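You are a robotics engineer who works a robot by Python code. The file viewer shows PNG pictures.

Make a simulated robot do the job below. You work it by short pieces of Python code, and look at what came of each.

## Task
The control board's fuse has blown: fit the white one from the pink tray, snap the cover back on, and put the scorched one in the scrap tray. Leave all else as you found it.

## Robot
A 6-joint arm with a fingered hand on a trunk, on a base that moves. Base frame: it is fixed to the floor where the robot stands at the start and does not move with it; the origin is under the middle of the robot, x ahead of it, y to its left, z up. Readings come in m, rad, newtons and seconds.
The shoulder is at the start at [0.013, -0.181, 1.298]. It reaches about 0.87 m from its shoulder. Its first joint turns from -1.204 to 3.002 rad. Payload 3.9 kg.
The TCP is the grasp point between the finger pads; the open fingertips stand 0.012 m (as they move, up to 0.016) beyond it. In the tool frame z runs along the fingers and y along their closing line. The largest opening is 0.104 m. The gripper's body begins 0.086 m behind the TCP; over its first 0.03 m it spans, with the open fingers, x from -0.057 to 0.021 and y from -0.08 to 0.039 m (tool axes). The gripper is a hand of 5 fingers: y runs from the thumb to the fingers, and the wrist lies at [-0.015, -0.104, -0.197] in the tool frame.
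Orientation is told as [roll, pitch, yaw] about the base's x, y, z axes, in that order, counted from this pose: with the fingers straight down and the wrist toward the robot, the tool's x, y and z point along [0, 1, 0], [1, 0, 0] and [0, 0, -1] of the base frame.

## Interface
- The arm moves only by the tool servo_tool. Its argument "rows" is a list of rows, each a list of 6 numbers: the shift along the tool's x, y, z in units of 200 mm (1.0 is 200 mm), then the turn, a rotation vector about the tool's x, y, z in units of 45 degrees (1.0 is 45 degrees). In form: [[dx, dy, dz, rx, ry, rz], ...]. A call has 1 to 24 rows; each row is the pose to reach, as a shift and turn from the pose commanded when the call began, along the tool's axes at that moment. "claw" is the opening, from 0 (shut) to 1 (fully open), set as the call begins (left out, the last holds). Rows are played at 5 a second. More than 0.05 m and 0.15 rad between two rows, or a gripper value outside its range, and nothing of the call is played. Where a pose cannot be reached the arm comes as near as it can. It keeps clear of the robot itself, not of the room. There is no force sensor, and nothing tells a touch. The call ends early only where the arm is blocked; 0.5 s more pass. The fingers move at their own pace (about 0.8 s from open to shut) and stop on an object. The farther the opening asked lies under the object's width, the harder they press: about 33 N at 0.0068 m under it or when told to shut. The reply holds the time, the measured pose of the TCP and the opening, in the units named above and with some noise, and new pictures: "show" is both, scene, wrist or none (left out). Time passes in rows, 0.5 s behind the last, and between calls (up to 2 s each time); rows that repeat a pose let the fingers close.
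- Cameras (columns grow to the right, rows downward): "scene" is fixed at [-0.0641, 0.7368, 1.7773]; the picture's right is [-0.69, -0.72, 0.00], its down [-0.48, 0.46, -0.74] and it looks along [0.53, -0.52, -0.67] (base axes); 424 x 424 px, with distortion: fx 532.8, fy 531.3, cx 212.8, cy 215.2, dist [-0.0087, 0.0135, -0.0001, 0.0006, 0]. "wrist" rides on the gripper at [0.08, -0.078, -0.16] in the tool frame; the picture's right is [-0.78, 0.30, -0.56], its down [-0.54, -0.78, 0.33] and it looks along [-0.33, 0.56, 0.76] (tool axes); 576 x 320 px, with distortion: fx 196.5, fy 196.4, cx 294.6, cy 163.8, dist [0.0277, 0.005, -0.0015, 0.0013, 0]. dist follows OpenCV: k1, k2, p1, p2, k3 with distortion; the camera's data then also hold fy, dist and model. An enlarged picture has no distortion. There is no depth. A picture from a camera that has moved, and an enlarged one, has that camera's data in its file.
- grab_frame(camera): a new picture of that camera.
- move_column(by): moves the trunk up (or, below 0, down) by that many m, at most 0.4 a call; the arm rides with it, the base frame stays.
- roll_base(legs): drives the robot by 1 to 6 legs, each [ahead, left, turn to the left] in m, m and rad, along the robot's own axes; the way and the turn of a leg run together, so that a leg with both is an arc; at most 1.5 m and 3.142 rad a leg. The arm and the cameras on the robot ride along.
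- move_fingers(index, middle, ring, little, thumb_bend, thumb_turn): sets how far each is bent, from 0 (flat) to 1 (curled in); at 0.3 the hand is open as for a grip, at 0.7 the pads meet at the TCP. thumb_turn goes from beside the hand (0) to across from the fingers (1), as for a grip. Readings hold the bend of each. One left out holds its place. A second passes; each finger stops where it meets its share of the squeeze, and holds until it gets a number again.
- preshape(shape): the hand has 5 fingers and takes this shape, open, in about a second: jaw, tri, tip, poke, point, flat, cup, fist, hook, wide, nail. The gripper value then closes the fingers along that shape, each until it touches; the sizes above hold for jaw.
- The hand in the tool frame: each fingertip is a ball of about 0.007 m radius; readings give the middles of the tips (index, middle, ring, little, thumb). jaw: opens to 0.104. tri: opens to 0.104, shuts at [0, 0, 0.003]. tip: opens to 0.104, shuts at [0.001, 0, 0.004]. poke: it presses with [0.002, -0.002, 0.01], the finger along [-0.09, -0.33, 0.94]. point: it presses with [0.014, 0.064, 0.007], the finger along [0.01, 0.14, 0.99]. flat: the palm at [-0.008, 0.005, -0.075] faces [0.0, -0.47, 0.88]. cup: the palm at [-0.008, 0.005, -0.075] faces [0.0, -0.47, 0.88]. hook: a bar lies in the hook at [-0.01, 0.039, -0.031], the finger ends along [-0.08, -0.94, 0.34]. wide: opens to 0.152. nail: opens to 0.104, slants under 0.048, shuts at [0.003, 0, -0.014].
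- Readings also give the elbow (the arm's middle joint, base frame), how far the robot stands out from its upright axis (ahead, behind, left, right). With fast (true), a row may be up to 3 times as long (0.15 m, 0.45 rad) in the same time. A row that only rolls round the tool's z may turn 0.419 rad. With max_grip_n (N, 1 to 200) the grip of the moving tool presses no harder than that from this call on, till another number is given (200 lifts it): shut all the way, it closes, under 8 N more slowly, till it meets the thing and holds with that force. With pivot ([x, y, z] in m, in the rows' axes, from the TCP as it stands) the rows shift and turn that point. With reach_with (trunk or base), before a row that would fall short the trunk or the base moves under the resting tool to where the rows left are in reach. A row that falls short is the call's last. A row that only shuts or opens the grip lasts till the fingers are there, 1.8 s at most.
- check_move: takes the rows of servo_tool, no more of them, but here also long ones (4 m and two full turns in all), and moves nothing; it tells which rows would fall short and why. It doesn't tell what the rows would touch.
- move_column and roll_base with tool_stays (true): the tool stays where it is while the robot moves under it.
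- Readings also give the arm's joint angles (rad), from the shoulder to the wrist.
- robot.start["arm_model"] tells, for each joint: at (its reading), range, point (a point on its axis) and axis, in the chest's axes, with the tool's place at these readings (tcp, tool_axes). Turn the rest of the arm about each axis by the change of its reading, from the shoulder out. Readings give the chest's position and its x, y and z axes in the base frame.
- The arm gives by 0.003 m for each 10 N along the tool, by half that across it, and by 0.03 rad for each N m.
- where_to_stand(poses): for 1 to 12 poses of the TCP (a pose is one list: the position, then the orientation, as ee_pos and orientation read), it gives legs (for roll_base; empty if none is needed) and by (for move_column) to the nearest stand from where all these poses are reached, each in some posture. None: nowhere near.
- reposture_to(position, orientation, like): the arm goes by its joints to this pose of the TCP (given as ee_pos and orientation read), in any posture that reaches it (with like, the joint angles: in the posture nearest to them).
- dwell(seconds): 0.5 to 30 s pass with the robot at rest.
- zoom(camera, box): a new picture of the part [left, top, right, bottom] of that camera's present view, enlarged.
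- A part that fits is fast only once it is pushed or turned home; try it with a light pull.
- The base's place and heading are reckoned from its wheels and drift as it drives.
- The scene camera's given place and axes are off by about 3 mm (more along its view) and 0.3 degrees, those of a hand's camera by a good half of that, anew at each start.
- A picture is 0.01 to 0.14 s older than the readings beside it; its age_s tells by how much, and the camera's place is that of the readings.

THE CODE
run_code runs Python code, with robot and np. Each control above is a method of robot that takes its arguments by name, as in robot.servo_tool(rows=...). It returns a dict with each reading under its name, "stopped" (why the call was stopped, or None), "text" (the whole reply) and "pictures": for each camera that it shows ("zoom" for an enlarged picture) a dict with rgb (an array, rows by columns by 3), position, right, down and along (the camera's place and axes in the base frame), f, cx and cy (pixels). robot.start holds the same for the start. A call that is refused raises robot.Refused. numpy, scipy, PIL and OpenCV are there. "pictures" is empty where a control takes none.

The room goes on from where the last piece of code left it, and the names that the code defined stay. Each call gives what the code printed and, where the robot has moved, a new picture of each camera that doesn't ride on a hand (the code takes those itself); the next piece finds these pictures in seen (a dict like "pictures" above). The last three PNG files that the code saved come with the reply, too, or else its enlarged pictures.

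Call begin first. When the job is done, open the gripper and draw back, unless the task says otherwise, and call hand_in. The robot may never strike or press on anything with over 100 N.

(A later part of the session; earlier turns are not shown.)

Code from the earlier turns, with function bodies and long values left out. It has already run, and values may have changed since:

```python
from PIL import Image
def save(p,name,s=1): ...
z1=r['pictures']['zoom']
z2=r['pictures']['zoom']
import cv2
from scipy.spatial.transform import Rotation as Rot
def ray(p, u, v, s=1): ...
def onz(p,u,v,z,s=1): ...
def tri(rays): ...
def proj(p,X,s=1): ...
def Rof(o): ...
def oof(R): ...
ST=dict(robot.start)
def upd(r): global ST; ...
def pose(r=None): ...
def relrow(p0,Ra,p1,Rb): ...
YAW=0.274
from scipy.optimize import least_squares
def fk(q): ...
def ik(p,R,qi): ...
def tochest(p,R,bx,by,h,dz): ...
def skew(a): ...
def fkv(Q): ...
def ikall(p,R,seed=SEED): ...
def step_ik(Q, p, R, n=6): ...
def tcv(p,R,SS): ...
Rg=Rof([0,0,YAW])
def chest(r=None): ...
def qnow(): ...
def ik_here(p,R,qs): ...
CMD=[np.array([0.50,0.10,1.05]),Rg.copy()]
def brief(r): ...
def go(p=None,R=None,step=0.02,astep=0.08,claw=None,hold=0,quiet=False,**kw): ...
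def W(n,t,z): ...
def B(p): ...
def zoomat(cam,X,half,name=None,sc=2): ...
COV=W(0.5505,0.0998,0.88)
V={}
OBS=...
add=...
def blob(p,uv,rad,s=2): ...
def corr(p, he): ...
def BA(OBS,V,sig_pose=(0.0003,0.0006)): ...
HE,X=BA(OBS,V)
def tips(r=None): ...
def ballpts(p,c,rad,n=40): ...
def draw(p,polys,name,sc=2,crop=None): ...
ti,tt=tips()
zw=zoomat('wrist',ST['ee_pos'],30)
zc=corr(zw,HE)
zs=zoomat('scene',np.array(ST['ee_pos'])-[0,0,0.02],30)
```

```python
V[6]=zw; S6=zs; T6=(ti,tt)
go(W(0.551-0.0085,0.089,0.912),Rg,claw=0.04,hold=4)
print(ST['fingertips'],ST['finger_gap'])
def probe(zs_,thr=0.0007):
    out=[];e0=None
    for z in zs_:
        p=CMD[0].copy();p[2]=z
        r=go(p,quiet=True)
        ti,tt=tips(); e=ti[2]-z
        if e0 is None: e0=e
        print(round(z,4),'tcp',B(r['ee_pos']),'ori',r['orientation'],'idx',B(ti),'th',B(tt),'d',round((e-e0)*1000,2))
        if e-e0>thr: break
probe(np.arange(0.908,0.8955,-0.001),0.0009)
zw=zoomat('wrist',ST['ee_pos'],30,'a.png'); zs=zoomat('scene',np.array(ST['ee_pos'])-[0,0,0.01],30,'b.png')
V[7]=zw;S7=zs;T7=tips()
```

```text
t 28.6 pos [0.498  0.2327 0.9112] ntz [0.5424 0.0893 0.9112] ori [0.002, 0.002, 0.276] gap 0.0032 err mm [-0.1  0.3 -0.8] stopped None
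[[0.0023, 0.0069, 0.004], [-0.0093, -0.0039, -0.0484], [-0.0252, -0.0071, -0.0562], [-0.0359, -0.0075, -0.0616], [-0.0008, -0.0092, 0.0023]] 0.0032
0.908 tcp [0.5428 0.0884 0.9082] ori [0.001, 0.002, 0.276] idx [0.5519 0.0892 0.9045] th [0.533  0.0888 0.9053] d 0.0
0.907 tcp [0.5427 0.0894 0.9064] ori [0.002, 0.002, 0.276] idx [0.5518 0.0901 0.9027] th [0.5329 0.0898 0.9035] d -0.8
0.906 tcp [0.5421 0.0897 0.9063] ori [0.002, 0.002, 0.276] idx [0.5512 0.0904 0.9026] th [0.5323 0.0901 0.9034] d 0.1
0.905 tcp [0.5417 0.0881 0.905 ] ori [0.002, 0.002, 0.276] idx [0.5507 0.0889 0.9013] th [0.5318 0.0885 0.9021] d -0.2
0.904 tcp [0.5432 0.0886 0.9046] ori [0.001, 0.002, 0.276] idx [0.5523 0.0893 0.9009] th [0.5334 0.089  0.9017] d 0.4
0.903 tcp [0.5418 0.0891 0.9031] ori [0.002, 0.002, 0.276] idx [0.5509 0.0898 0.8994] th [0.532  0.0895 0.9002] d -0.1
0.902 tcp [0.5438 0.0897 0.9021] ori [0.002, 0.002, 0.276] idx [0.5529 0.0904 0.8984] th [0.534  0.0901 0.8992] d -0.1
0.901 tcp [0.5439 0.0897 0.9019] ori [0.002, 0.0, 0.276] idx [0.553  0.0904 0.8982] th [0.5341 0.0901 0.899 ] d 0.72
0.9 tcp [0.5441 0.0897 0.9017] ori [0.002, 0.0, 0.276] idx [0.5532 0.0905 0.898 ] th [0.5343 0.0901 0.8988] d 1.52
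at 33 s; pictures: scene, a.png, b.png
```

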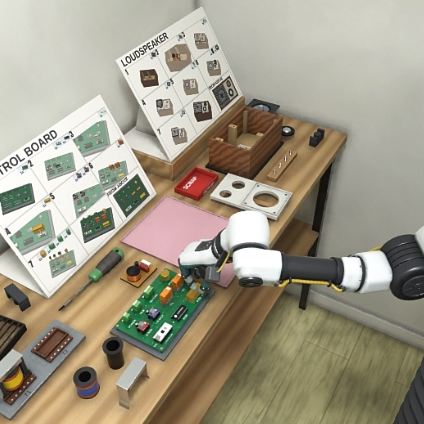

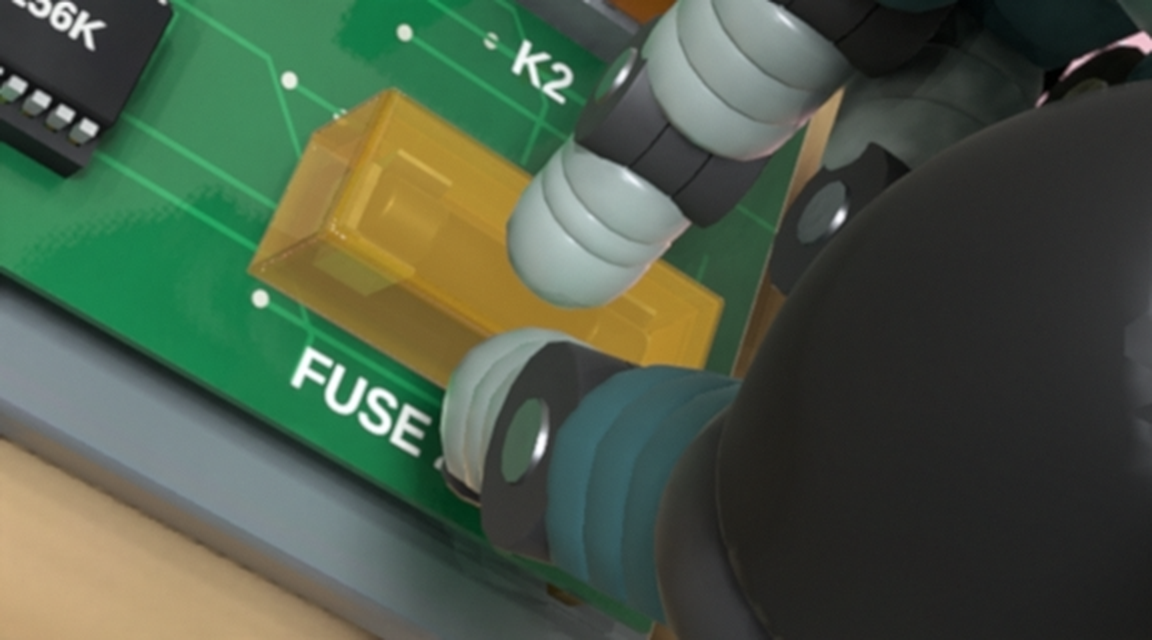

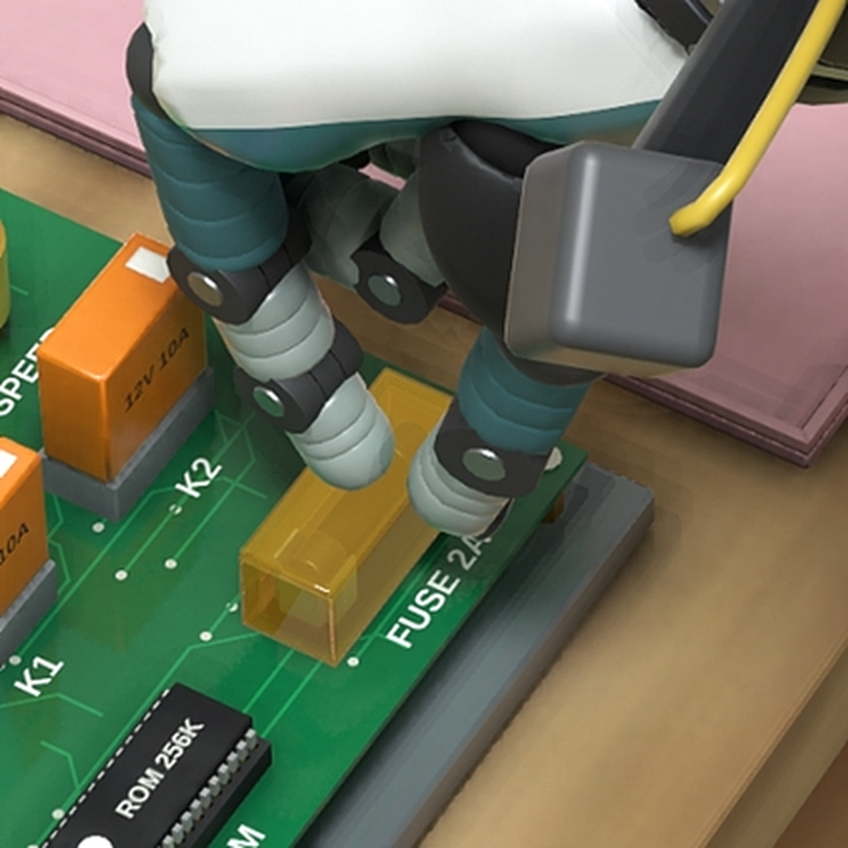

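```python
go(W(0.551,0.089,0.925),Rg)
add={6:dict(a=(131,211),b=(98,420),c=(222,98),d=(245,161),FL=(220,227),FR=(535,415),NL=(157,367)),7:dict(a=(290,80),b=(261,298),d=(405,32),FL=(394,88),FR=(726,299),NL=(326,233))}
for i,d in add.items():
    for k,uv in d.items(): OBS[k][i]=blob(V[i],uv,8) if len(k)==1 else uv
SO={'a':(181,594),'b':(402,633),'c':(54,502),'d':(128,485),'s':(689,325),'FL':(233,467),'FR':(452,193),'NR':(587,254),'NL':(371,531)}
TW=[(6,T6[0],(606,118)),(7,T7[0],(579,237))]
TS=[(S6,T6[0],(261,366)),(S7,T7[0],(348,444))]
def corr(p,he):
    C=np.c_[p['right'],p['down'],p['along']]; U,_,Vt=np.linalg.svd(C); C=U@Vt
    q=dict(p); q['position']=p['position']+C@he[:3]; C2=C@Rot.from_rotvec(he[3:6]).as_matrix()
    q['right'],q['down'],q['along']=C2.T
    if len(he)>6:
        q['f']=p['f']*(1+he[6])
        if 'fy' in p: q['fy']=p['fy']*(1+he[6])
    return q
def BA2():
    keys=list(OBS); ids=sorted({i for o in OBS.values() for i in o}); n=len(ids)
    X0=[tri([ray(V[i],*uv,2) for i,uv in OBS[k].items()])[0] for k in keys]
    def f(x):
        he=x[:7]; se=x[7:13]; dv=x[13:13+6*n].reshape(-1,6); Xs=dict(zip(keys,x[13+6*n:].reshape(-1,3)))
        Vc={i:corr(V[i],he+np.r_[dv[j],0]) for j,i in enumerate(ids)}
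        r=[he[:3]/0.002,he[3:6]/0.003,he[6:]/0.005,se[:3]/0.008,se[3:]/0.008,(dv[:,:3]/0.0003).ravel(),(dv[:,3:]/0.0006).ravel()]
        for k in keys:
            for i,uv in OBS[k].items(): r.append((proj(Vc[i],Xs[k],2)-uv)/(0.7 if len(k)==1 else 2.0))
        sc=corr(z1,se)
        for k,uv in SO.items(): r.append((proj(sc,Xs[k],2)-uv)/2.0)
        for i,c,uv in TW: r.append((proj(corr(V[i],he),c,2)-uv)/7)
        for p,c,uv in TS: r.append((proj(corr(p,se),c,2)-uv)/4)
        r.append([(np.mean([Xs[k][2] for k in ['FL','FR','NR','NL']])-0.8914)/0.0004])
        return np.concatenate(r)
    r=least_squares(f,np.r_[np.zeros(13+6*n),np.ravel(X0)],x_scale=1e-3)
    sd=np.sqrt(np.diag(np.linalg.inv(r.jac.T@r.jac)))
    print('cost',r.cost*2,'n',len(r.fun)-len(r.x),'he',r.x[:7]*1000,'sd',sd[:7]*1000,'se',r.x[7:13]*1000); print(r.fun[-9:])
    print((r.x[13:13+6*n].reshape(-1,6)*1000).round(2))
    Xs=r.x[13+6*n:].reshape(-1,3); sx=sd[13+6*n:].reshape(-1,3)
    for k,Xk,s_ in zip(keys,Xs,sx): print(k,B(Xk),(s_*1000).round(2))
    return r.x[:7],r.x[7:13],dict(zip(keys,Xs))
HE,SE,X=BA2()
r=upd(robot.preshape(shape='tri'))
r=go(claw=0.22,hold=4); print(r['fingertips'],r['bend'])
zw=zoomat('wrist',ST['ee_pos'],40,'a.png'); zs=zoomat('scene',np.array(ST['ee_pos'])-[0,0,0.01],35,'b.png')
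```

```text
t 33.6 pos [0.5076 0.2368 0.9245] ntz [0.5527 0.0906 0.9245] ori [0.002, 0.002, 0.276] gap 0.0034 err mm [ 1.7  1.6 -0.5] stopped None
cost 142.89118446272613 n 126 he [-0.168   0.8469  0.1249  1.4076  2.5619 -3.5311  1.7118] sd [0.5389 0.5397 0.9088 2.105  2.1124 1.7887 3.5816] se [-0.7736 -4.9974 12.8031  3.0131  4.4772  4.4112]
[ 0.8898 -0.6996 -1.1228 -0.3105  0.3598  1.1805 -0.6896  0.5222 -1.6567]
[[-0.46  0.49 -0.24 -0.47 -0.51 -0.33]
 [ 0.02  0.21  0.21 -0.23  0.13  0.02]
 [-0.63 -0.14 -0.16  0.1  -0.49  0.48]
 [ 0.63  0.13 -0.08 -0.09  0.52 -0.4 ]
 [ 0.1   0.45 -0.1  -0.49  0.1  -0.09]
 [ 0.09 -0.9   0.03  1.03  0.12  0.22]
 [ 0.9  -0.42  0.27  0.42  0.92 -0.05]
 [-0.62  0.34  0.06 -0.33 -0.66  0.01]]
a [0.5633 0.1156 0.8736] [0.33 0.32 0.37]
b [0.5414 0.1088 0.8736] [0.33 0.32 0.37]
c [0.5809 0.112  0.8736] [0.33 0.32 0.39]
d [0.5755 0.1063 0.8733] [0.33 0.32 0.38]
s [0.536  0.0603 0.8747] [0.33 0.32 0.38]
FL [0.5594 0.1107 0.8909] [0.34 0.32 0.4 ]
FR [0.5592 0.0688 0.8909] [0.35 0.32 0.41]
NR [0.5428 0.0688 0.8907] [0.34 0.33 0.44]
NL [0.5433 0.1107 0.8906] [0.34 0.32 0.4 ]
t 37.1 pos [0.5078 0.2365 0.9243] ntz [0.5529 0.0903 0.9243] ori [0.002, 0.002, 0.276] gap 0.0222 err mm [ 1.9  1.3 -0.7] stopped None
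[[0.0087, 0.0187, 0.0041], [-0.0091, 0.0187, 0.0046], [-0.0249, -0.0074, -0.0553], [-0.036, -0.0085, -0.0619], [-0.0003, -0.0196, 0.0025]] [0.61, 0.61, 0.95, 0.96, 0.61, 1.0]
at 37 s; pictures: scene, a.png, b.png
```

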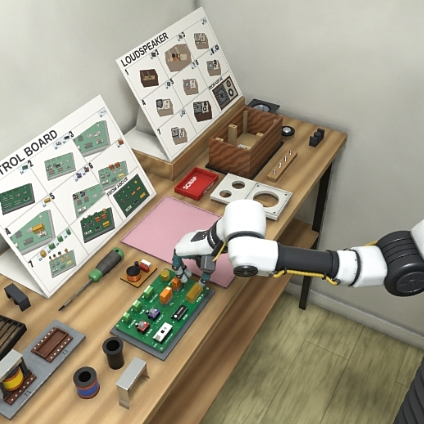

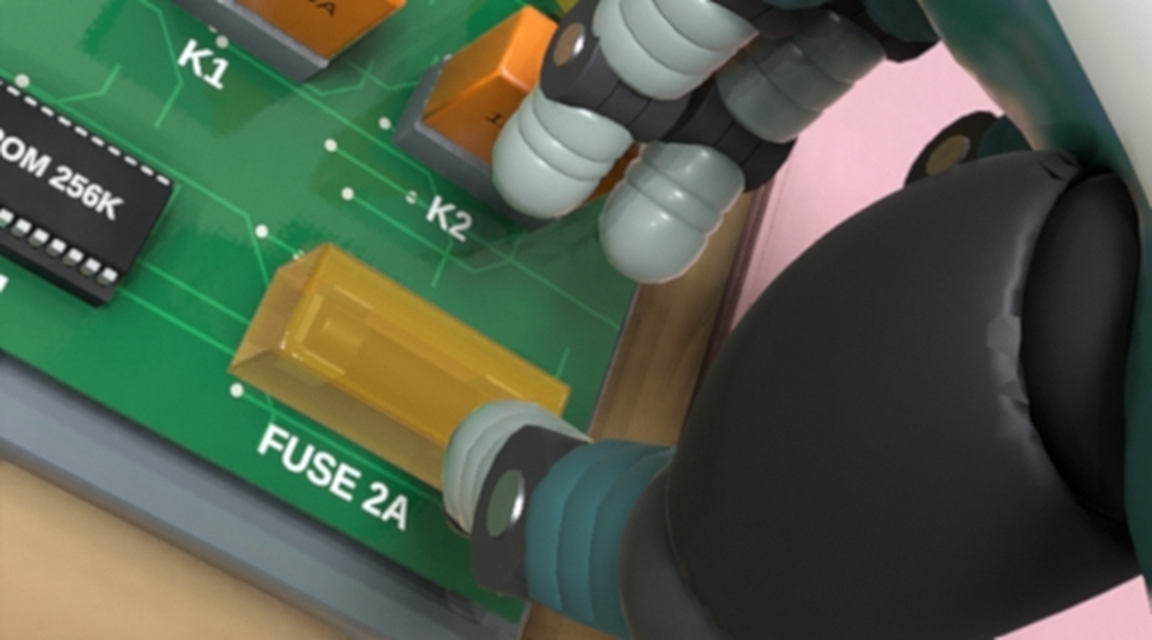

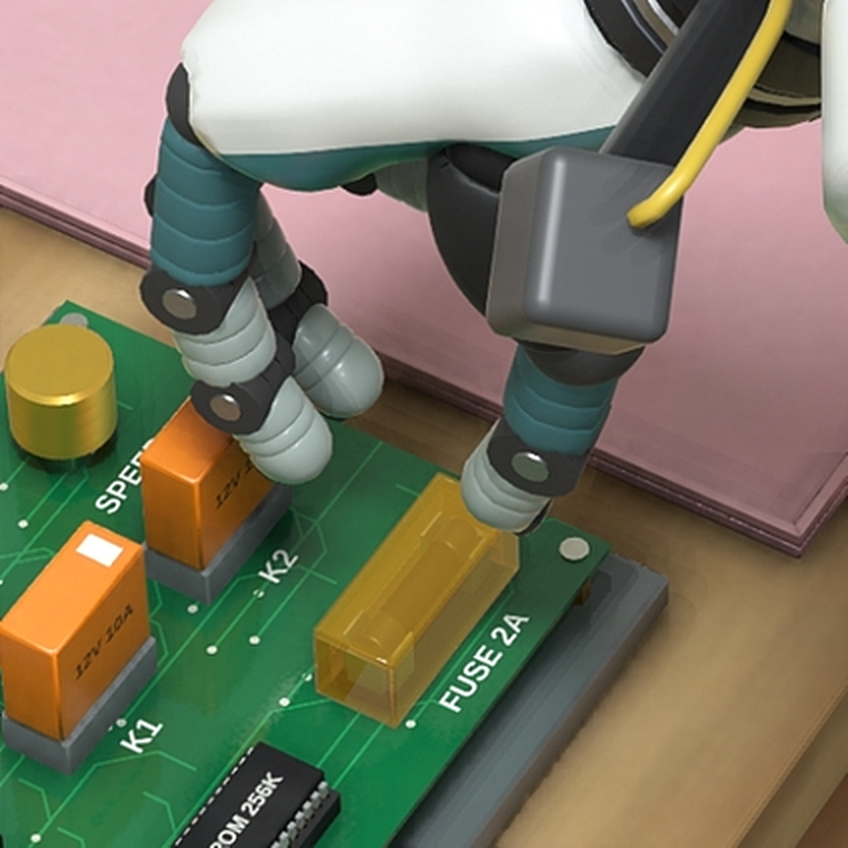

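```python
def T3(obs,VV=None):
    X_,e=tri([ray(corr(V[i],HE),*uv,2) for i,uv in obs.items()]); return B(X_),np.round(np.array(e)*1000,2)
print('relay top near',T3({0:(722,38),5:(694,47),4:(612,24)}),T3({0:(893,152),5:(837,151),4:(779,46),2:(917,110)}))
FU=onz(corr(z2,SE),452,397,0.865,2); print(B(FU))
n0,t0_,_=B(FU)
go(W(0.55,0.06,0.95),Rg)
for k,(n,t,z) in zip([10,11,12],[(n0-0.03,t0_-0.06,0.935),(n0+0.07,t0_-0.05,0.935),(n0+0.04,t0_+0.01,0.93)]):
    kk=ik_here(W(n,t,z),Rg,qnow()); print(kk[1:])
    go(W(n,t,z),Rg,step=0.025,hold=3)
    V[k]=zoomat('wrist',FU,28,'v%d.png'%k)
```

```text
relay top near (array([0.5891, 0.1035, 0.9048]), array([0.36, 0.45, 0.29])) (array([0.5888, 0.0745, 0.9041]), array([1.48, 1.56, 0.18, 0.96]))
[ 0.5489 -0.1397  0.865 ]
t 38.0 pos [0.5132 0.2082 0.9518] ntz [0.5504 0.0616 0.9518] ori [0.002, 0.0, 0.276] gap 0.0225 err mm [0.4 1.6 1.8] stopped None
(2.8507878030042043e-16, 0.6554809642428967, 0.03992871314297249, array([ 0.2635, -0.3377,  1.1725]))
t 41.6 pos [ 0.5546 -0.0529  0.9337] ntz [ 0.5196 -0.201   0.9337] ori [0.002, 0.0, 0.276] gap 0.0225 err mm [ 0.7 -1.3 -1.3] stopped None
(2.477178126675345e-16, 0.8746634507884621, 0.09275587134303322, array([ 0.2795, -0.2104,  1.0966]))
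t 43.3 pos [ 0.648  -0.0154  0.9367] ntz [ 0.6197 -0.1902  0.9367] ori [0.002, 0.002, 0.276] gap 0.0225 err mm [ 0.8 -0.5  1.7] stopped None
(4.634595005875869e-16, 0.7694769821901433, 0.10891573575548062, array([ 0.2551, -0.1849,  1.0678]))
t 44.8 pos [0.6054 0.0358 0.9286] ntz [ 0.5925 -0.1293  0.9286] ori [0.002, 0.002, 0.276] gap 0.0225 err mm [ 3.6  0.3 -1.4] stopped None
at 45 s; pictures: scene, v10.png, v11.png, v12.png
```

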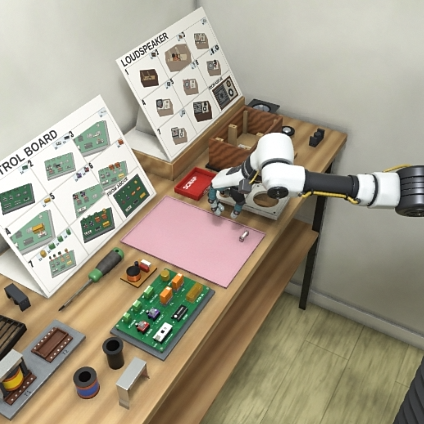

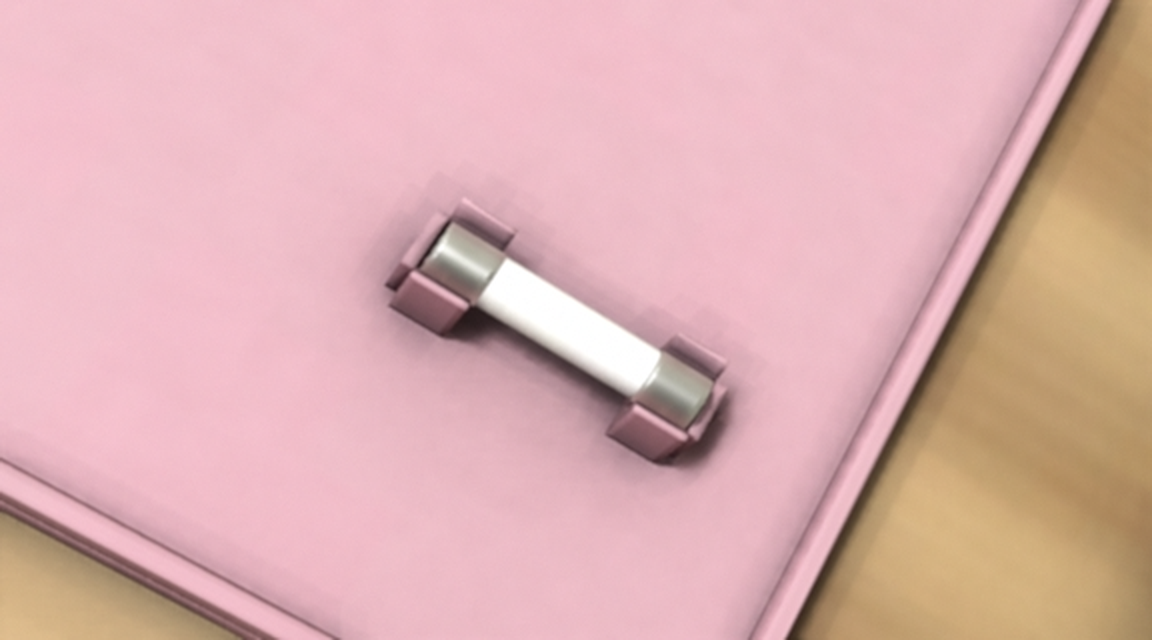

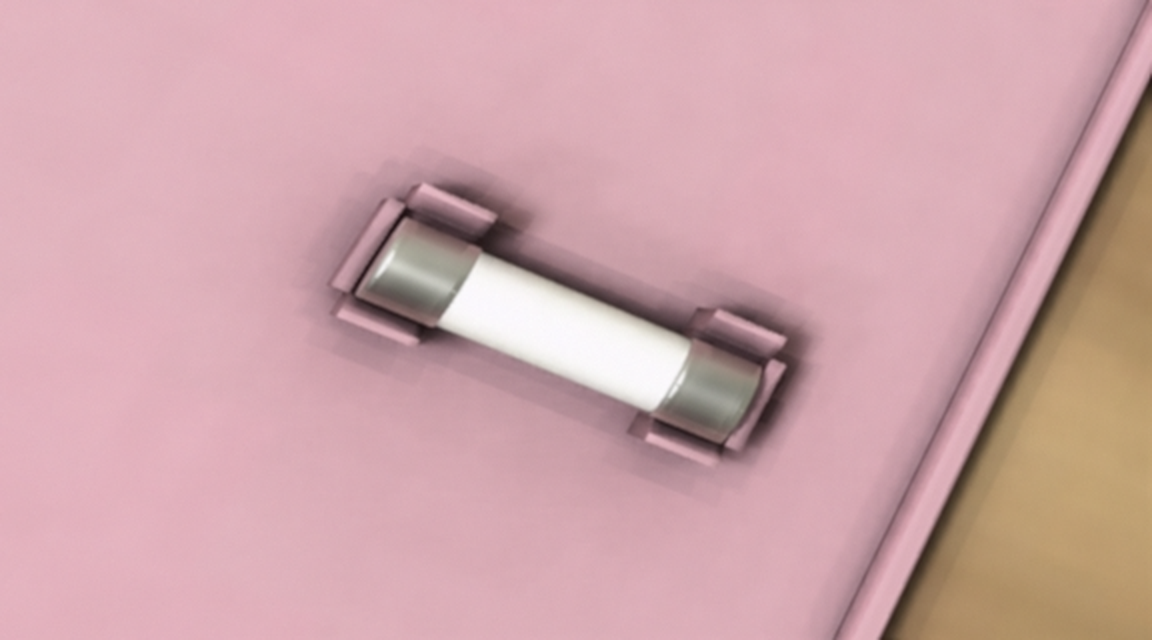

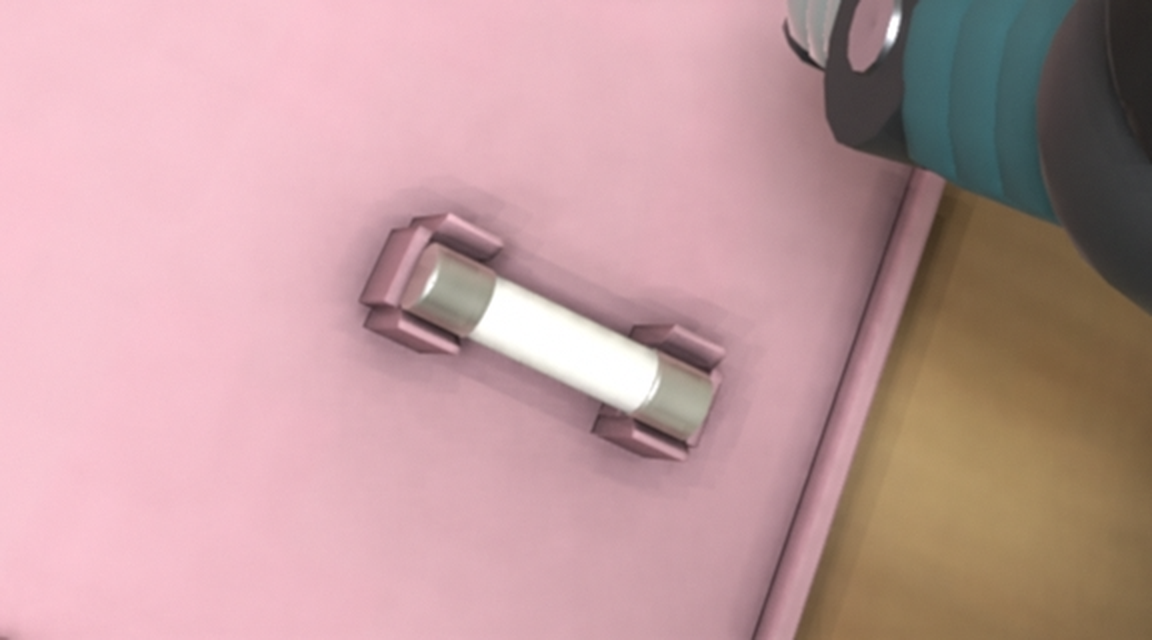

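```python
for nm,o in dict(fl_l=[(464,198),(421,182),(450,212)],fl_r=[(516,231),(498,216),(504,243)],fr_l=[(679,333),(718,308),(677,323)],fr_r=[(727,362),(788,339),(726,352)],nr_r=[(688,436),(716,465),(686,459)],
   axL=[(491.5,280),(460,289),(483,306.5)],axR=[(647,373),(672,375.5),(643.5,381)],floor=[(607,433),(627,431),(592,430)]).items():
    print(nm,T3(dict(zip([10,11,12],o))))
print(ST['text'])
```

```text
fl_l (array([ 0.5537, -0.1248,  0.8647]), array([0.04, 0.06, 0.06]))
fl_r (array([ 0.5535, -0.1312,  0.8646]), array([0.25, 0.34, 0.26]))
fr_l (array([ 0.5535, -0.1513,  0.8643]), array([0.13, 0.08, 0.08]))
fr_r (array([ 0.5533, -0.1576,  0.8646]), array([0.33, 0.43, 0.28]))
nr_r (array([ 0.5429, -0.1573,  0.8653]), array([0.24, 0.16, 0.36]))
axL (array([ 0.5477, -0.1319,  0.8639]), array([0.24, 0.26, 0.17]))
axR (array([ 0.5477, -0.1507,  0.8636]), array([0.16, 0.22, 0.15]))
floor (array([ 0.543 , -0.1512,  0.8551]), array([0.11, 0.1 , 0.18]))
time_s: 44.8
ee_pos: [0.6054, 0.0358, 0.9286]
orientation: [0.002, 0.002, 0.276]
finger_gap: 0.0225
shape: tri
bend: [0.61, 0.61, 0.95, 0.96, 0.61, 1.0]
fingertips: [[0.0087, 0.0187, 0.0041], [-0.0091, 0.0187, 0.0046], [-0.0249, -0.0074, -0.0553], [-0.036, -0.0085, -0.0619], [-0.0003, -0.0196, 0.0025]]
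joint angles: [0.248, 0.618, 0.0, 1.534, 0.248, -1.248, 0.613]
elbow: [0.2556, -0.1816, 1.0689]
joints allow a turn about the tool's z of: [1.745, -1.571]
trunk travel left (down, up): [-0.423, 0.034]
robot x, y, heading: [-0.1027, -0.0297, 0.888]
stands out: [0.542, 0.323, 0.284, 0.57]
chest position: [-0.1142, -0.0548, 1.3207]
chest axes: [[0.6298, 0.7767, -0.0044], [-0.7767, 0.6298, 0.0036], [0.0055, 0.0011, 1.0]]
at 45 s; pictures: none, as the robot has not moved
```

```python
def onplane_tool(p,he,uv,xval,ax=0,s=2):
    o,d=ray(corr(p,he),*uv,s); pt,R=p['tcp']; o=R.T@(o-pt); d=R.T@d
    return o+d*(xval-o[ax])/d[ax]
for nm,uv,x in [('tip',(290,444),0.0087),('DIP',(224,405),0.017),('PIP',(178,303),0.018),('thIP',(529,466),0.009)]:
    print(nm,onplane_tool(zs,SE,uv,x))
print('wrist DIP',onplane_tool(zw,HE,(570,43),0.017),'thIP',onplane_tool(zw,HE,(506,503),0.009))
```

```text
tip [0.0087 0.0179 0.0022]
DIP [ 0.017   0.0255 -0.0118]
PIP [ 0.018   0.033  -0.0346]
thIP [ 0.009  -0.0311 -0.02  ]
wrist DIP [ 0.017   0.0267 -0.0093] thIP [ 0.009  -0.0308 -0.0189]
at 45 s; pictures: none, as the robot has not moved
```

```python
def fine(p,R=None,tol=0.0005,it=4,quiet=False,gain=0.8,**kw):
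    p=np.array(p,float)
    for k in range(it):
        e=p-np.array(ST['ee_pos'])
        if np.abs(B(e)).max()<tol: break
        if k==0 and np.linalg.norm(e)>0.004: go(p,R,quiet=True,hold=1,**kw)
        else: go(CMD[0]+gain*e,R,quiet=True,hold=1)
    if not quiet: print('at',B(ST['ee_pos']),'miss mm',(B(np.array(ST['ee_pos'])-p)*1000).round(1),'cmd-off',(B(CMD[0]-p)*1000).round(1),'ori',ST['orientation'],'gap',ST['finger_gap'],'its',k)
RC=Rof([0,-0.06,YAW-0.006])
go(W(0.55,-0.02,0.95),RC,step=0.025)
go(W(0.551,0.0898,0.93),RC,step=0.02,claw=0.21)
fine(W(0.551,0.0898,0.91),step=0.005)
fine(W(0.551,0.0898,0.9005),step=0.003)
print(ST['fingertips'])
zw=zoomat('wrist',ST['ee_pos'],30,'a.png'); zs=zoomat('scene',np.array(ST['ee_pos'])-[0,0,0.01],30,'b.png')
```

```text
t 46.8 pos [0.5344 0.1311 0.9502] ntz [ 0.5499 -0.0184  0.9502] ori [0.001, -0.061, 0.267] gap 0.0225 err mm [-0.1  1.6  0.2] stopped None
t 48.5 pos [0.5049 0.2341 0.9287] ntz [0.5494 0.0887 0.9287] ori [-0.002, -0.057, 0.268] gap 0.0216 err mm [-1.6 -1.1 -1.3] stopped None
at [0.552  0.0883 0.9098] miss mm [ 1.  -1.5 -0.2] cmd-off [-0.5 -1.2 -0.2] ori [0.002, -0.06, 0.267] gap 0.0216 its 3
at [0.5532 0.0888 0.9017] miss mm [ 2.2 -1.   1.2] cmd-off [ 0.6 -1.5 -0.6] ori [0.001, -0.06, 0.266] gap 0.0219 its 3
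[[0.0087, 0.0187, 0.0041], [-0.0075, 0.0189, 0.0041], [-0.0249, -0.0074, -0.0553], [-0.036, -0.0085, -0.0619], [-0.0007, -0.0189, 0.0036]]
at 55 s; pictures: scene, a.png, b.png
```

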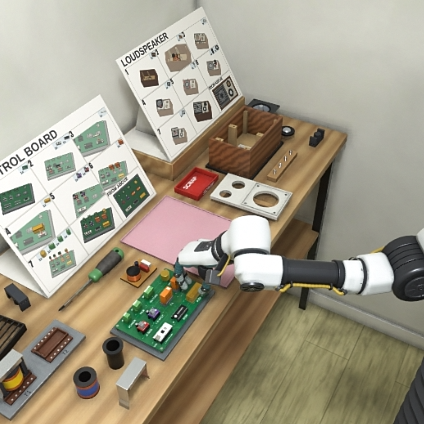

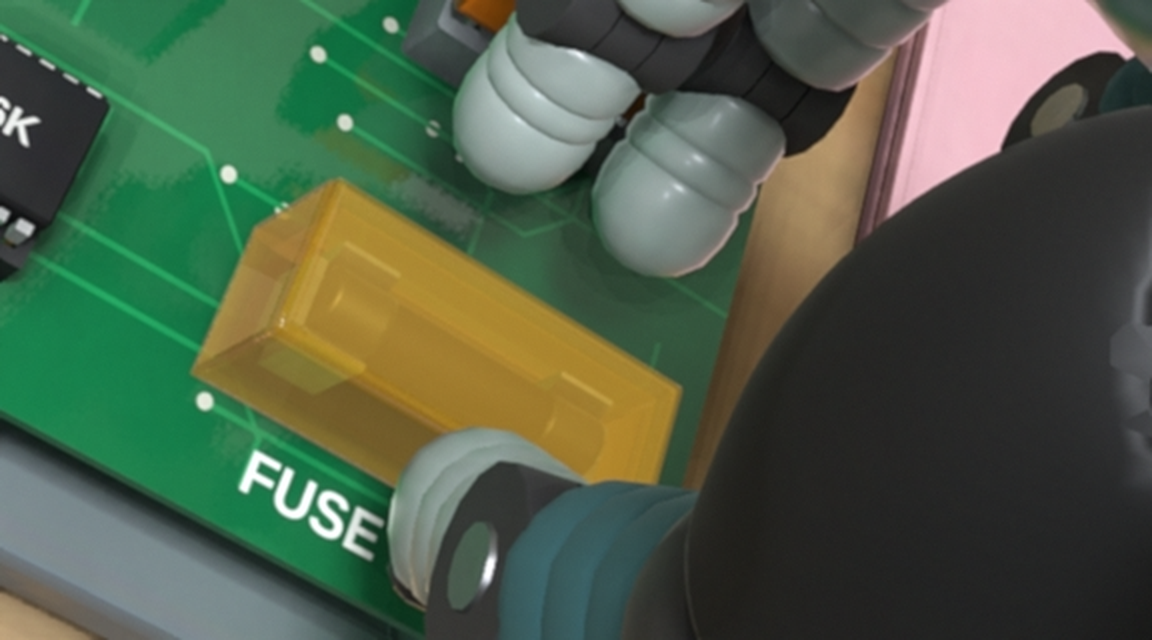

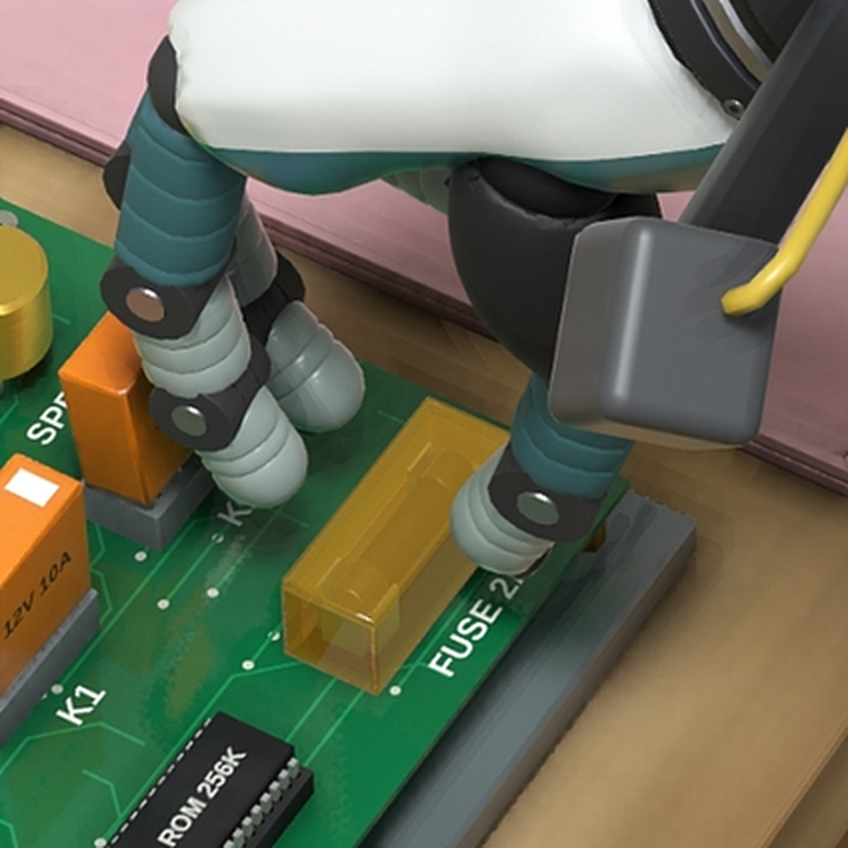

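```python
zb=0.8736
def onboard(i,uv): return onz(corr(V[i],HE),*blob(V[i],uv,6.5),zb,2)
# extra dots, placed relative to the known ones in the same view
def rel(i,uv):
    d=np.mean([X[k]-onz(corr(V[i],HE),*OBS[k][i],zb,2) for k in 'abcd'],0); d[2]=0
    return onboard(i,uv)+d
X['e']=np.mean([rel(0,(660,129)),rel(2,(646,20)),rel(4,(515,74)),rel(5,(589,152))],0)
X['f']=np.mean([rel(2,(162,34)),rel(4,(116,209))],0); X['g']=np.mean([rel(2,(221,55)),rel(4,(174,209))],0)
print([B(X[k]) for k in 'efg'])
def loc(z,keys='abcdefg',verbose=False):
    pc=corr(z,HE); im=z['rgb'].astype(float); H,Wd=im.shape[:2]; ob={}
    sc=z['f']/1048
    wh=im.min(2); g=cv2.GaussianBlur(wh,(0,0),2.5*sc)-cv2.GaussianBlur(wh,(0,0),7*sc)
    pr={k:proj(pc,X[k]) for k in keys}; pr={k:v for k,v in pr.items() if 8<v[0]<Wd-8 and 8<v[1]<H-8}
    best=(-1e9,)
    for du in range(-16,17):
        for dv in range(-16,17):
            s_=sum(min(g[int(np.clip(round(v[1]+dv),0,H-1)),int(np.clip(round(v[0]+du),0,Wd-1))],90) for v in pr.values())
            if s_>best[0]: best=(s_,du,dv)
    for k,v in pr.items():
        u=v+best[1:]; 
        if not(6<u[0]<Wd-6 and 6<u[1]<H-6) or g[int(round(u[1])),int(round(u[0]))]<30: continue
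        u=blob(z,u,9*sc,1); ob[k]=np.array(blob(z,u,8*sc,1))
    if len(ob)<2: return None
    pt,R=z['tcp']
    def cam(x):
        dR=Rot.from_rotvec(x[3:]).as_matrix(); q=dict(pc); q['position']=pt+x[:3]+dR@(pc['position']-pt)
        for a in ('right','down','along'): q[a]=dR@pc[a]
        return q
    def f(x):
        q=cam(x); return np.r_[np.concatenate([(proj(q,X[k])-u)/0.5 for k,u in ob.items()]),x[:3]/0.0006,x[3:]/0.002]
    r=least_squares(f,np.zeros(6),x_scale=1e-3)
    z['cam']=cam(r.x); z['true']=(pt+r.x[:3],Rot.from_rotvec(r.x[3:]).as_matrix()@R)
    if verbose: print('  dots',''.join(ob),'cost',round(r.cost*2,1),'true',B(pt+r.x[:3]),'true-read mm',(B(r.x[:3])*1000).round(2),'rot',(r.x[3:]*1000).round(1))
    return z['true']
loc(zw,verbose=True)
def look(name=None,half=34,off=(0.008,0.008,0)):
    z=zoomat('wrist',W(0.5512+off[0],0.0898+off[1],0.88+off[2]),half,name); loc(z,verbose=True); return z
for n,t,z in [(0.551,0.0898,0.905),(0.5505,0.0898,0.905),(0.55,0.0898,0.905),(0.5495,0.0898,0.905),(0.549,0.0898,0.905),(0.5495,0.0898,0.905),(0.55,0.0898,0.905),(0.55,0.0903,0.905),(0.55,0.0908,0.905),(0.55,0.0908,0.904),(0.55,0.0908,0.903)]:
    r=go(W(n,t,z),quiet=True); print((n,t,z),B(r['ee_pos']),r['joint angles'],r['chest position']); look()
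```

```text
[array([0.589 , 0.1058, 0.8736]), array([0.5642, 0.1623, 0.8736]), array([0.5645, 0.1549, 0.8736])]
  dots abcde cost 3.7 true [0.5534 0.0895 0.9021] true-read mm [0.24 0.69 0.35] rot [ 0.4 -0.5  0.5]
(0.551, 0.0898, 0.905) [0.5511 0.0897 0.9052] [0.475, 0.017, 0.0, 1.307, -0.4, -1.201, 0.653] [-0.1157, -0.0523, 1.3188]
  dots abcdeg cost 6.0 true [0.5517 0.089  0.9056] true-read mm [ 0.55 -0.75  0.44] rot [ 0.8 -0.  -1.6]
(0.5505, 0.0898, 0.905) [0.551  0.0899 0.9051] [0.475, 0.017, 0.0, 1.306, -0.4, -1.201, 0.653] [-0.1157, -0.0523, 1.3188]
  dots abcdeg cost 5.3 true [0.5514 0.0892 0.9056] true-read mm [ 0.41 -0.69  0.47] rot [ 0.7  0.  -1.6]
(0.55, 0.0898, 0.905) [0.5502 0.0903 0.9048] [0.471, 0.016, 0.0, 1.311, -0.4, -1.203, 0.653] [-0.1157, -0.0523, 1.3188]
  dots abcdeg cost 6.8 true [0.5509 0.0907 0.9055] true-read mm [0.7  0.41 0.75] rot [ 1.2 -0.1 -1.2]
(0.5495, 0.0898, 0.905) [0.5497 0.0902 0.9047] [0.469, 0.016, 0.0, 1.318, -0.4, -1.204, 0.653] [-0.1158, -0.0523, 1.3188]
  dots abcdeg cost 6.7 true [0.5502 0.0893 0.9055] true-read mm [ 0.47 -0.89  0.81] rot [ 0.6 -0.3 -1.1]
(0.549, 0.0898, 0.905) [0.5497 0.0902 0.9048] [0.469, 0.016, 0.0, 1.318, -0.4, -1.204, 0.653] [-0.1158, -0.0523, 1.3188]
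  dots abcdeg cost 6.6 true [0.55   0.0893 0.9056] true-read mm [ 0.31 -0.96  0.79] rot [ 0.5 -0.3 -1.1]
(0.5495, 0.0898, 0.905) [0.5497 0.0903 0.9048] [0.469, 0.016, 0.0, 1.316, -0.4, -1.204, 0.653] [-0.1158, -0.0523, 1.3188]
  dots abcdeg cost 6.6 true [0.55   0.0894 0.9056] true-read mm [ 0.26 -0.96  0.76] rot [ 0.6 -0.3 -1.1]
(0.55, 0.0898, 0.905) [0.5498 0.0903 0.9049] [0.469, 0.016, 0.0, 1.318, -0.4, -1.204, 0.653] [-0.1158, -0.0523, 1.3188]
  dots abcdeg cost 6.7 true [0.5501 0.0893 0.9056] true-read mm [ 0.28 -0.96  0.74] rot [ 0.6 -0.3 -1.1]
(0.55, 0.0903, 0.905) [0.55   0.0908 0.9059] [0.473, 0.016, 0.0, 1.312, -0.401, -1.204, 0.653] [-0.1158, -0.0523, 1.3188]
  dots abcdeg cost 3.0 true [0.5496 0.0908 0.9057] true-read mm [-0.34 -0.01 -0.25] rot [ 0.6  0.5 -0.8]
(0.55, 0.0908, 0.905) [0.5491 0.0915 0.9057] [0.473, 0.014, 0.0, 1.311, -0.403, -1.204, 0.653] [-0.1158, -0.0523, 1.3188]
  dots abcdeg cost 5.5 true [0.5497 0.0907 0.9059] true-read mm [ 0.59 -0.81  0.25] rot [ 0.6  0.1 -1.3]
(0.55, 0.0908, 0.904) [0.5509 0.0916 0.904 ] [0.473, 0.014, 0.0, 1.306, -0.403, -1.199, 0.654] [-0.1158, -0.0523, 1.3188]
  dots abcdeg cost 6.7 true [0.552  0.0921 0.9043] true-read mm [1.06 0.45 0.28] rot [ 1.1  0.1 -1.1]
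(0.55, 0.0908, 0.903) [0.5494 0.0926 0.9027] [0.473, 0.014, 0.0, 1.304, -0.403, -1.196, 0.656] [-0.1158, -0.0523, 1.3188]
  dots abcdeg cost 11.8 true [0.5506 0.0933 0.9039] true-read mm [1.14 0.74 1.19] rot [ 1.  -0.6 -0.2]
at 60 s; pictures: scene, 134_zoom.png, 137_zoom.png, 140_zoom.png
```

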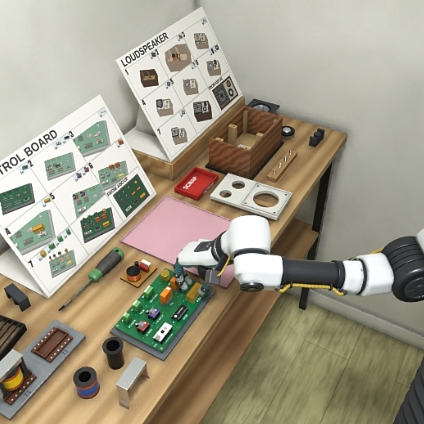

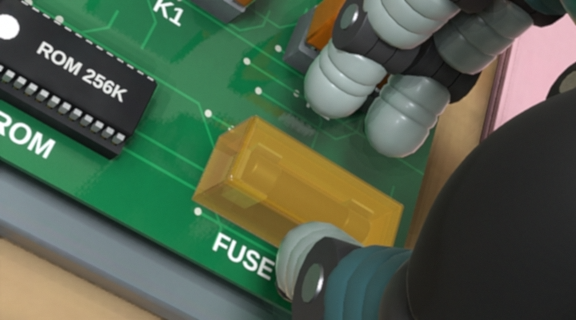

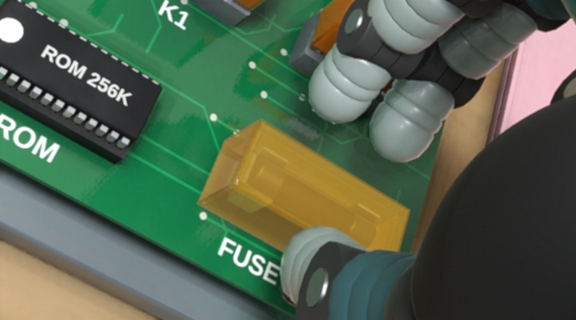

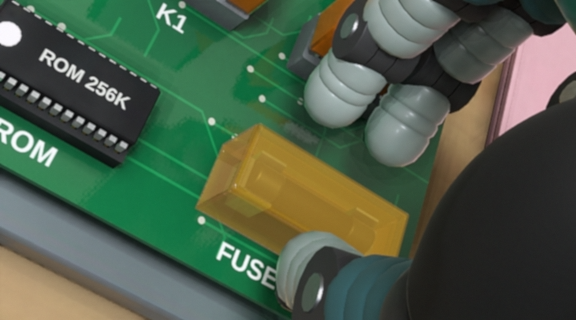

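```python
go(W(0.5503,0.0895,0.895),step=0.003); look()
go(W(0.5503,0.0895,0.8885),step=0.003); zw=look('a.png'); print(ST['fingertips'])
zs=zoomat('scene',W(0.5512,0.0898,0.89),30,'b.png')
```

```text
t 61.1 pos [0.505  0.2351 0.8956] ntz [0.5498 0.0897 0.8956] ori [-0.002, -0.059, 0.266] gap 0.0216 err mm [-0.5  0.2  0.6] stopped None
  dots abcdeg cost 3.7 true [0.5499 0.0889 0.8952] true-read mm [ 0.1  -0.77 -0.38] rot [-0.   0.3 -0.1]
t 62.1 pos [0.5047 0.2358 0.8913] ntz [0.5497 0.0904 0.8913] ori [0.0, -0.069, 0.267] gap 0.022 err mm [-0.6  0.9  2.8] stopped None
  dots abcde cost 2.4 true [0.5501 0.0907 0.8916] true-read mm [0.41 0.3  0.35] rot [ 0.3 -0.3  0.2]
[[0.0087, 0.0187, 0.0041], [-0.0087, 0.0162, 0.0031], [-0.0249, -0.0074, -0.0553], [-0.036, -0.0085, -0.0619], [-0.0007, -0.0189, 0.0036]]
at 62 s; pictures: scene, a.png, b.png
```

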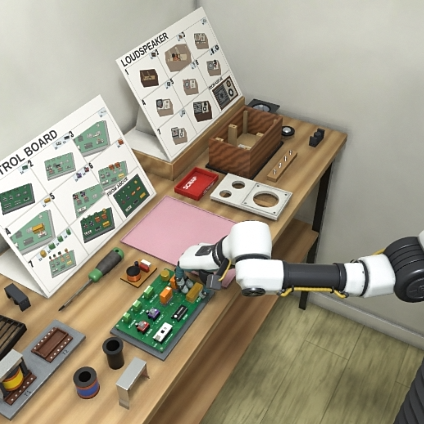

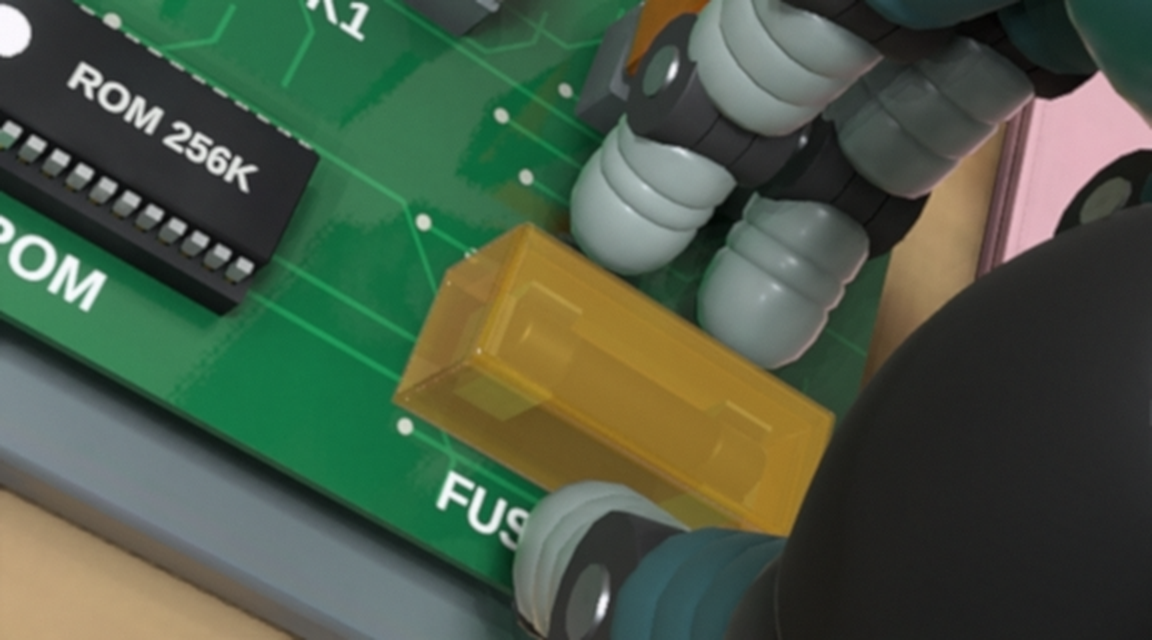

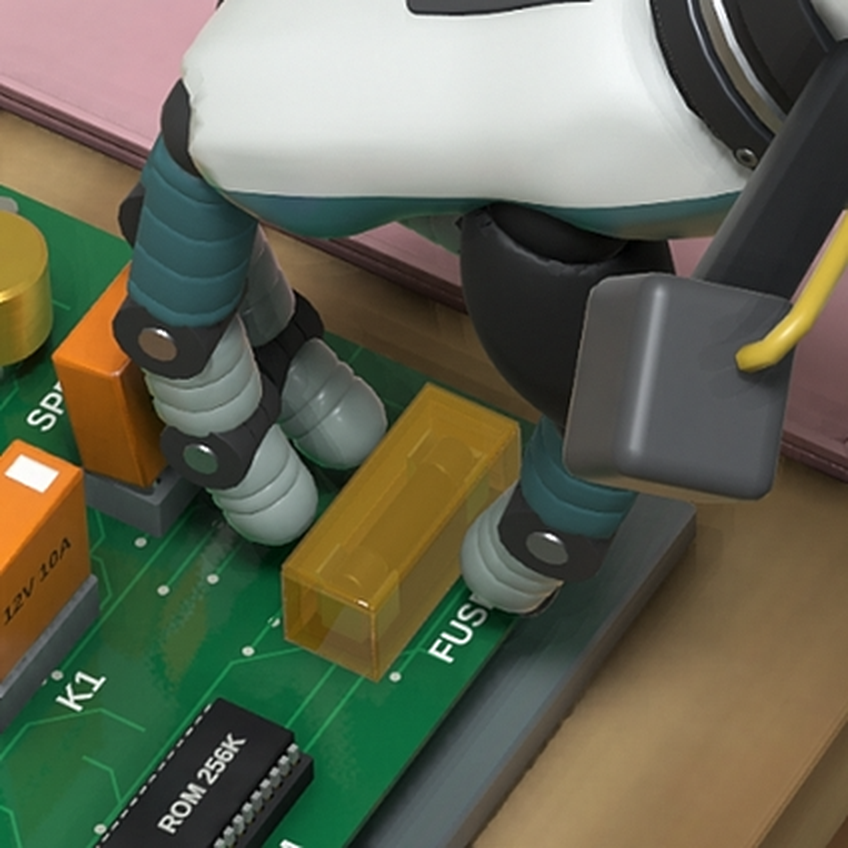

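```python
go(W(0.5503,0.0895,0.8935),step=0.003); print(ST['fingertips'])
go(claw=0.172,hold=3); print(ST['fingertips']); look()
for z in (0.8915,0.8895):
    go(W(0.5503,0.0895,z),step=0.003); print(ST['fingertips']); zw=look('a.png')
zs=zoomat('scene',W(0.5512,0.0898,0.89),30,'b.png')
```

```text
t 63.2 pos [0.5068 0.2353 0.8928] ntz [0.5516 0.0894 0.8928] ori [0.001, -0.059, 0.267] gap 0.0217 err mm [ 1.3 -0.1 -0.7] stopped None
[[0.0087, 0.0187, 0.0041], [-0.0095, 0.0188, 0.0047], [-0.0249, -0.0074, -0.0553], [-0.036, -0.0085, -0.0619], [-0.0007, -0.0189, 0.0036]]
t 64.8 pos [0.5073 0.2367 0.899 ] ntz [0.5524 0.0906 0.899 ] ori [0.003, -0.062, 0.266] gap 0.0161 err mm [2.1 1.1 5.5] stopped None
[[0.0089, 0.0138, 0.0036], [-0.0089, 0.0139, 0.0034], [-0.0252, -0.006, -0.062], [-0.0371, -0.0068, -0.0686], [-0.0003, -0.0088, 0.0013]]
  dots abcdeg cost 3.3 true [0.552  0.0907 0.8994] true-read mm [-0.47  0.06  0.44] rot [ 0.6 -0.1 -0.5]
t 65.5 pos [0.5056 0.2351 0.8924] ntz [0.5504 0.0895 0.8924] ori [0.001, -0.057, 0.266] gap 0.0182 err mm [0.1 0.  0.9] stopped None
[[0.0097, 0.016, 0.0042], [-0.0084, 0.0156, 0.0037], [-0.025, -0.0071, -0.0562], [-0.0375, -0.0081, -0.0612], [-0.0005, -0.0214, 0.0042]]
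  dots abcdeg cost 6.4 true [0.5512 0.0887 0.893 ] true-read mm [ 0.88 -0.83  0.63] rot [-0.1 -0.2  0.5]
t 66.1 pos [0.5063 0.2355 0.8901] ntz [0.5511 0.0897 0.8901] ori [0.001, -0.059, 0.268] gap 0.017 err mm [0.8 0.2 0.6] stopped None
[[0.0097, 0.016, 0.0042], [-0.0084, 0.0156, 0.0037], [-0.025, -0.0071, -0.0562], [-0.0357, -0.008, -0.0618], [-0.0004, -0.0167, 0.0032]]
  dots abcde cost 1.8 true [0.5514 0.09   0.8899] true-read mm [ 0.29  0.28 -0.2 ] rot [-0.   0.3  0.2]
at 66 s; pictures: scene, a.png, b.png
```

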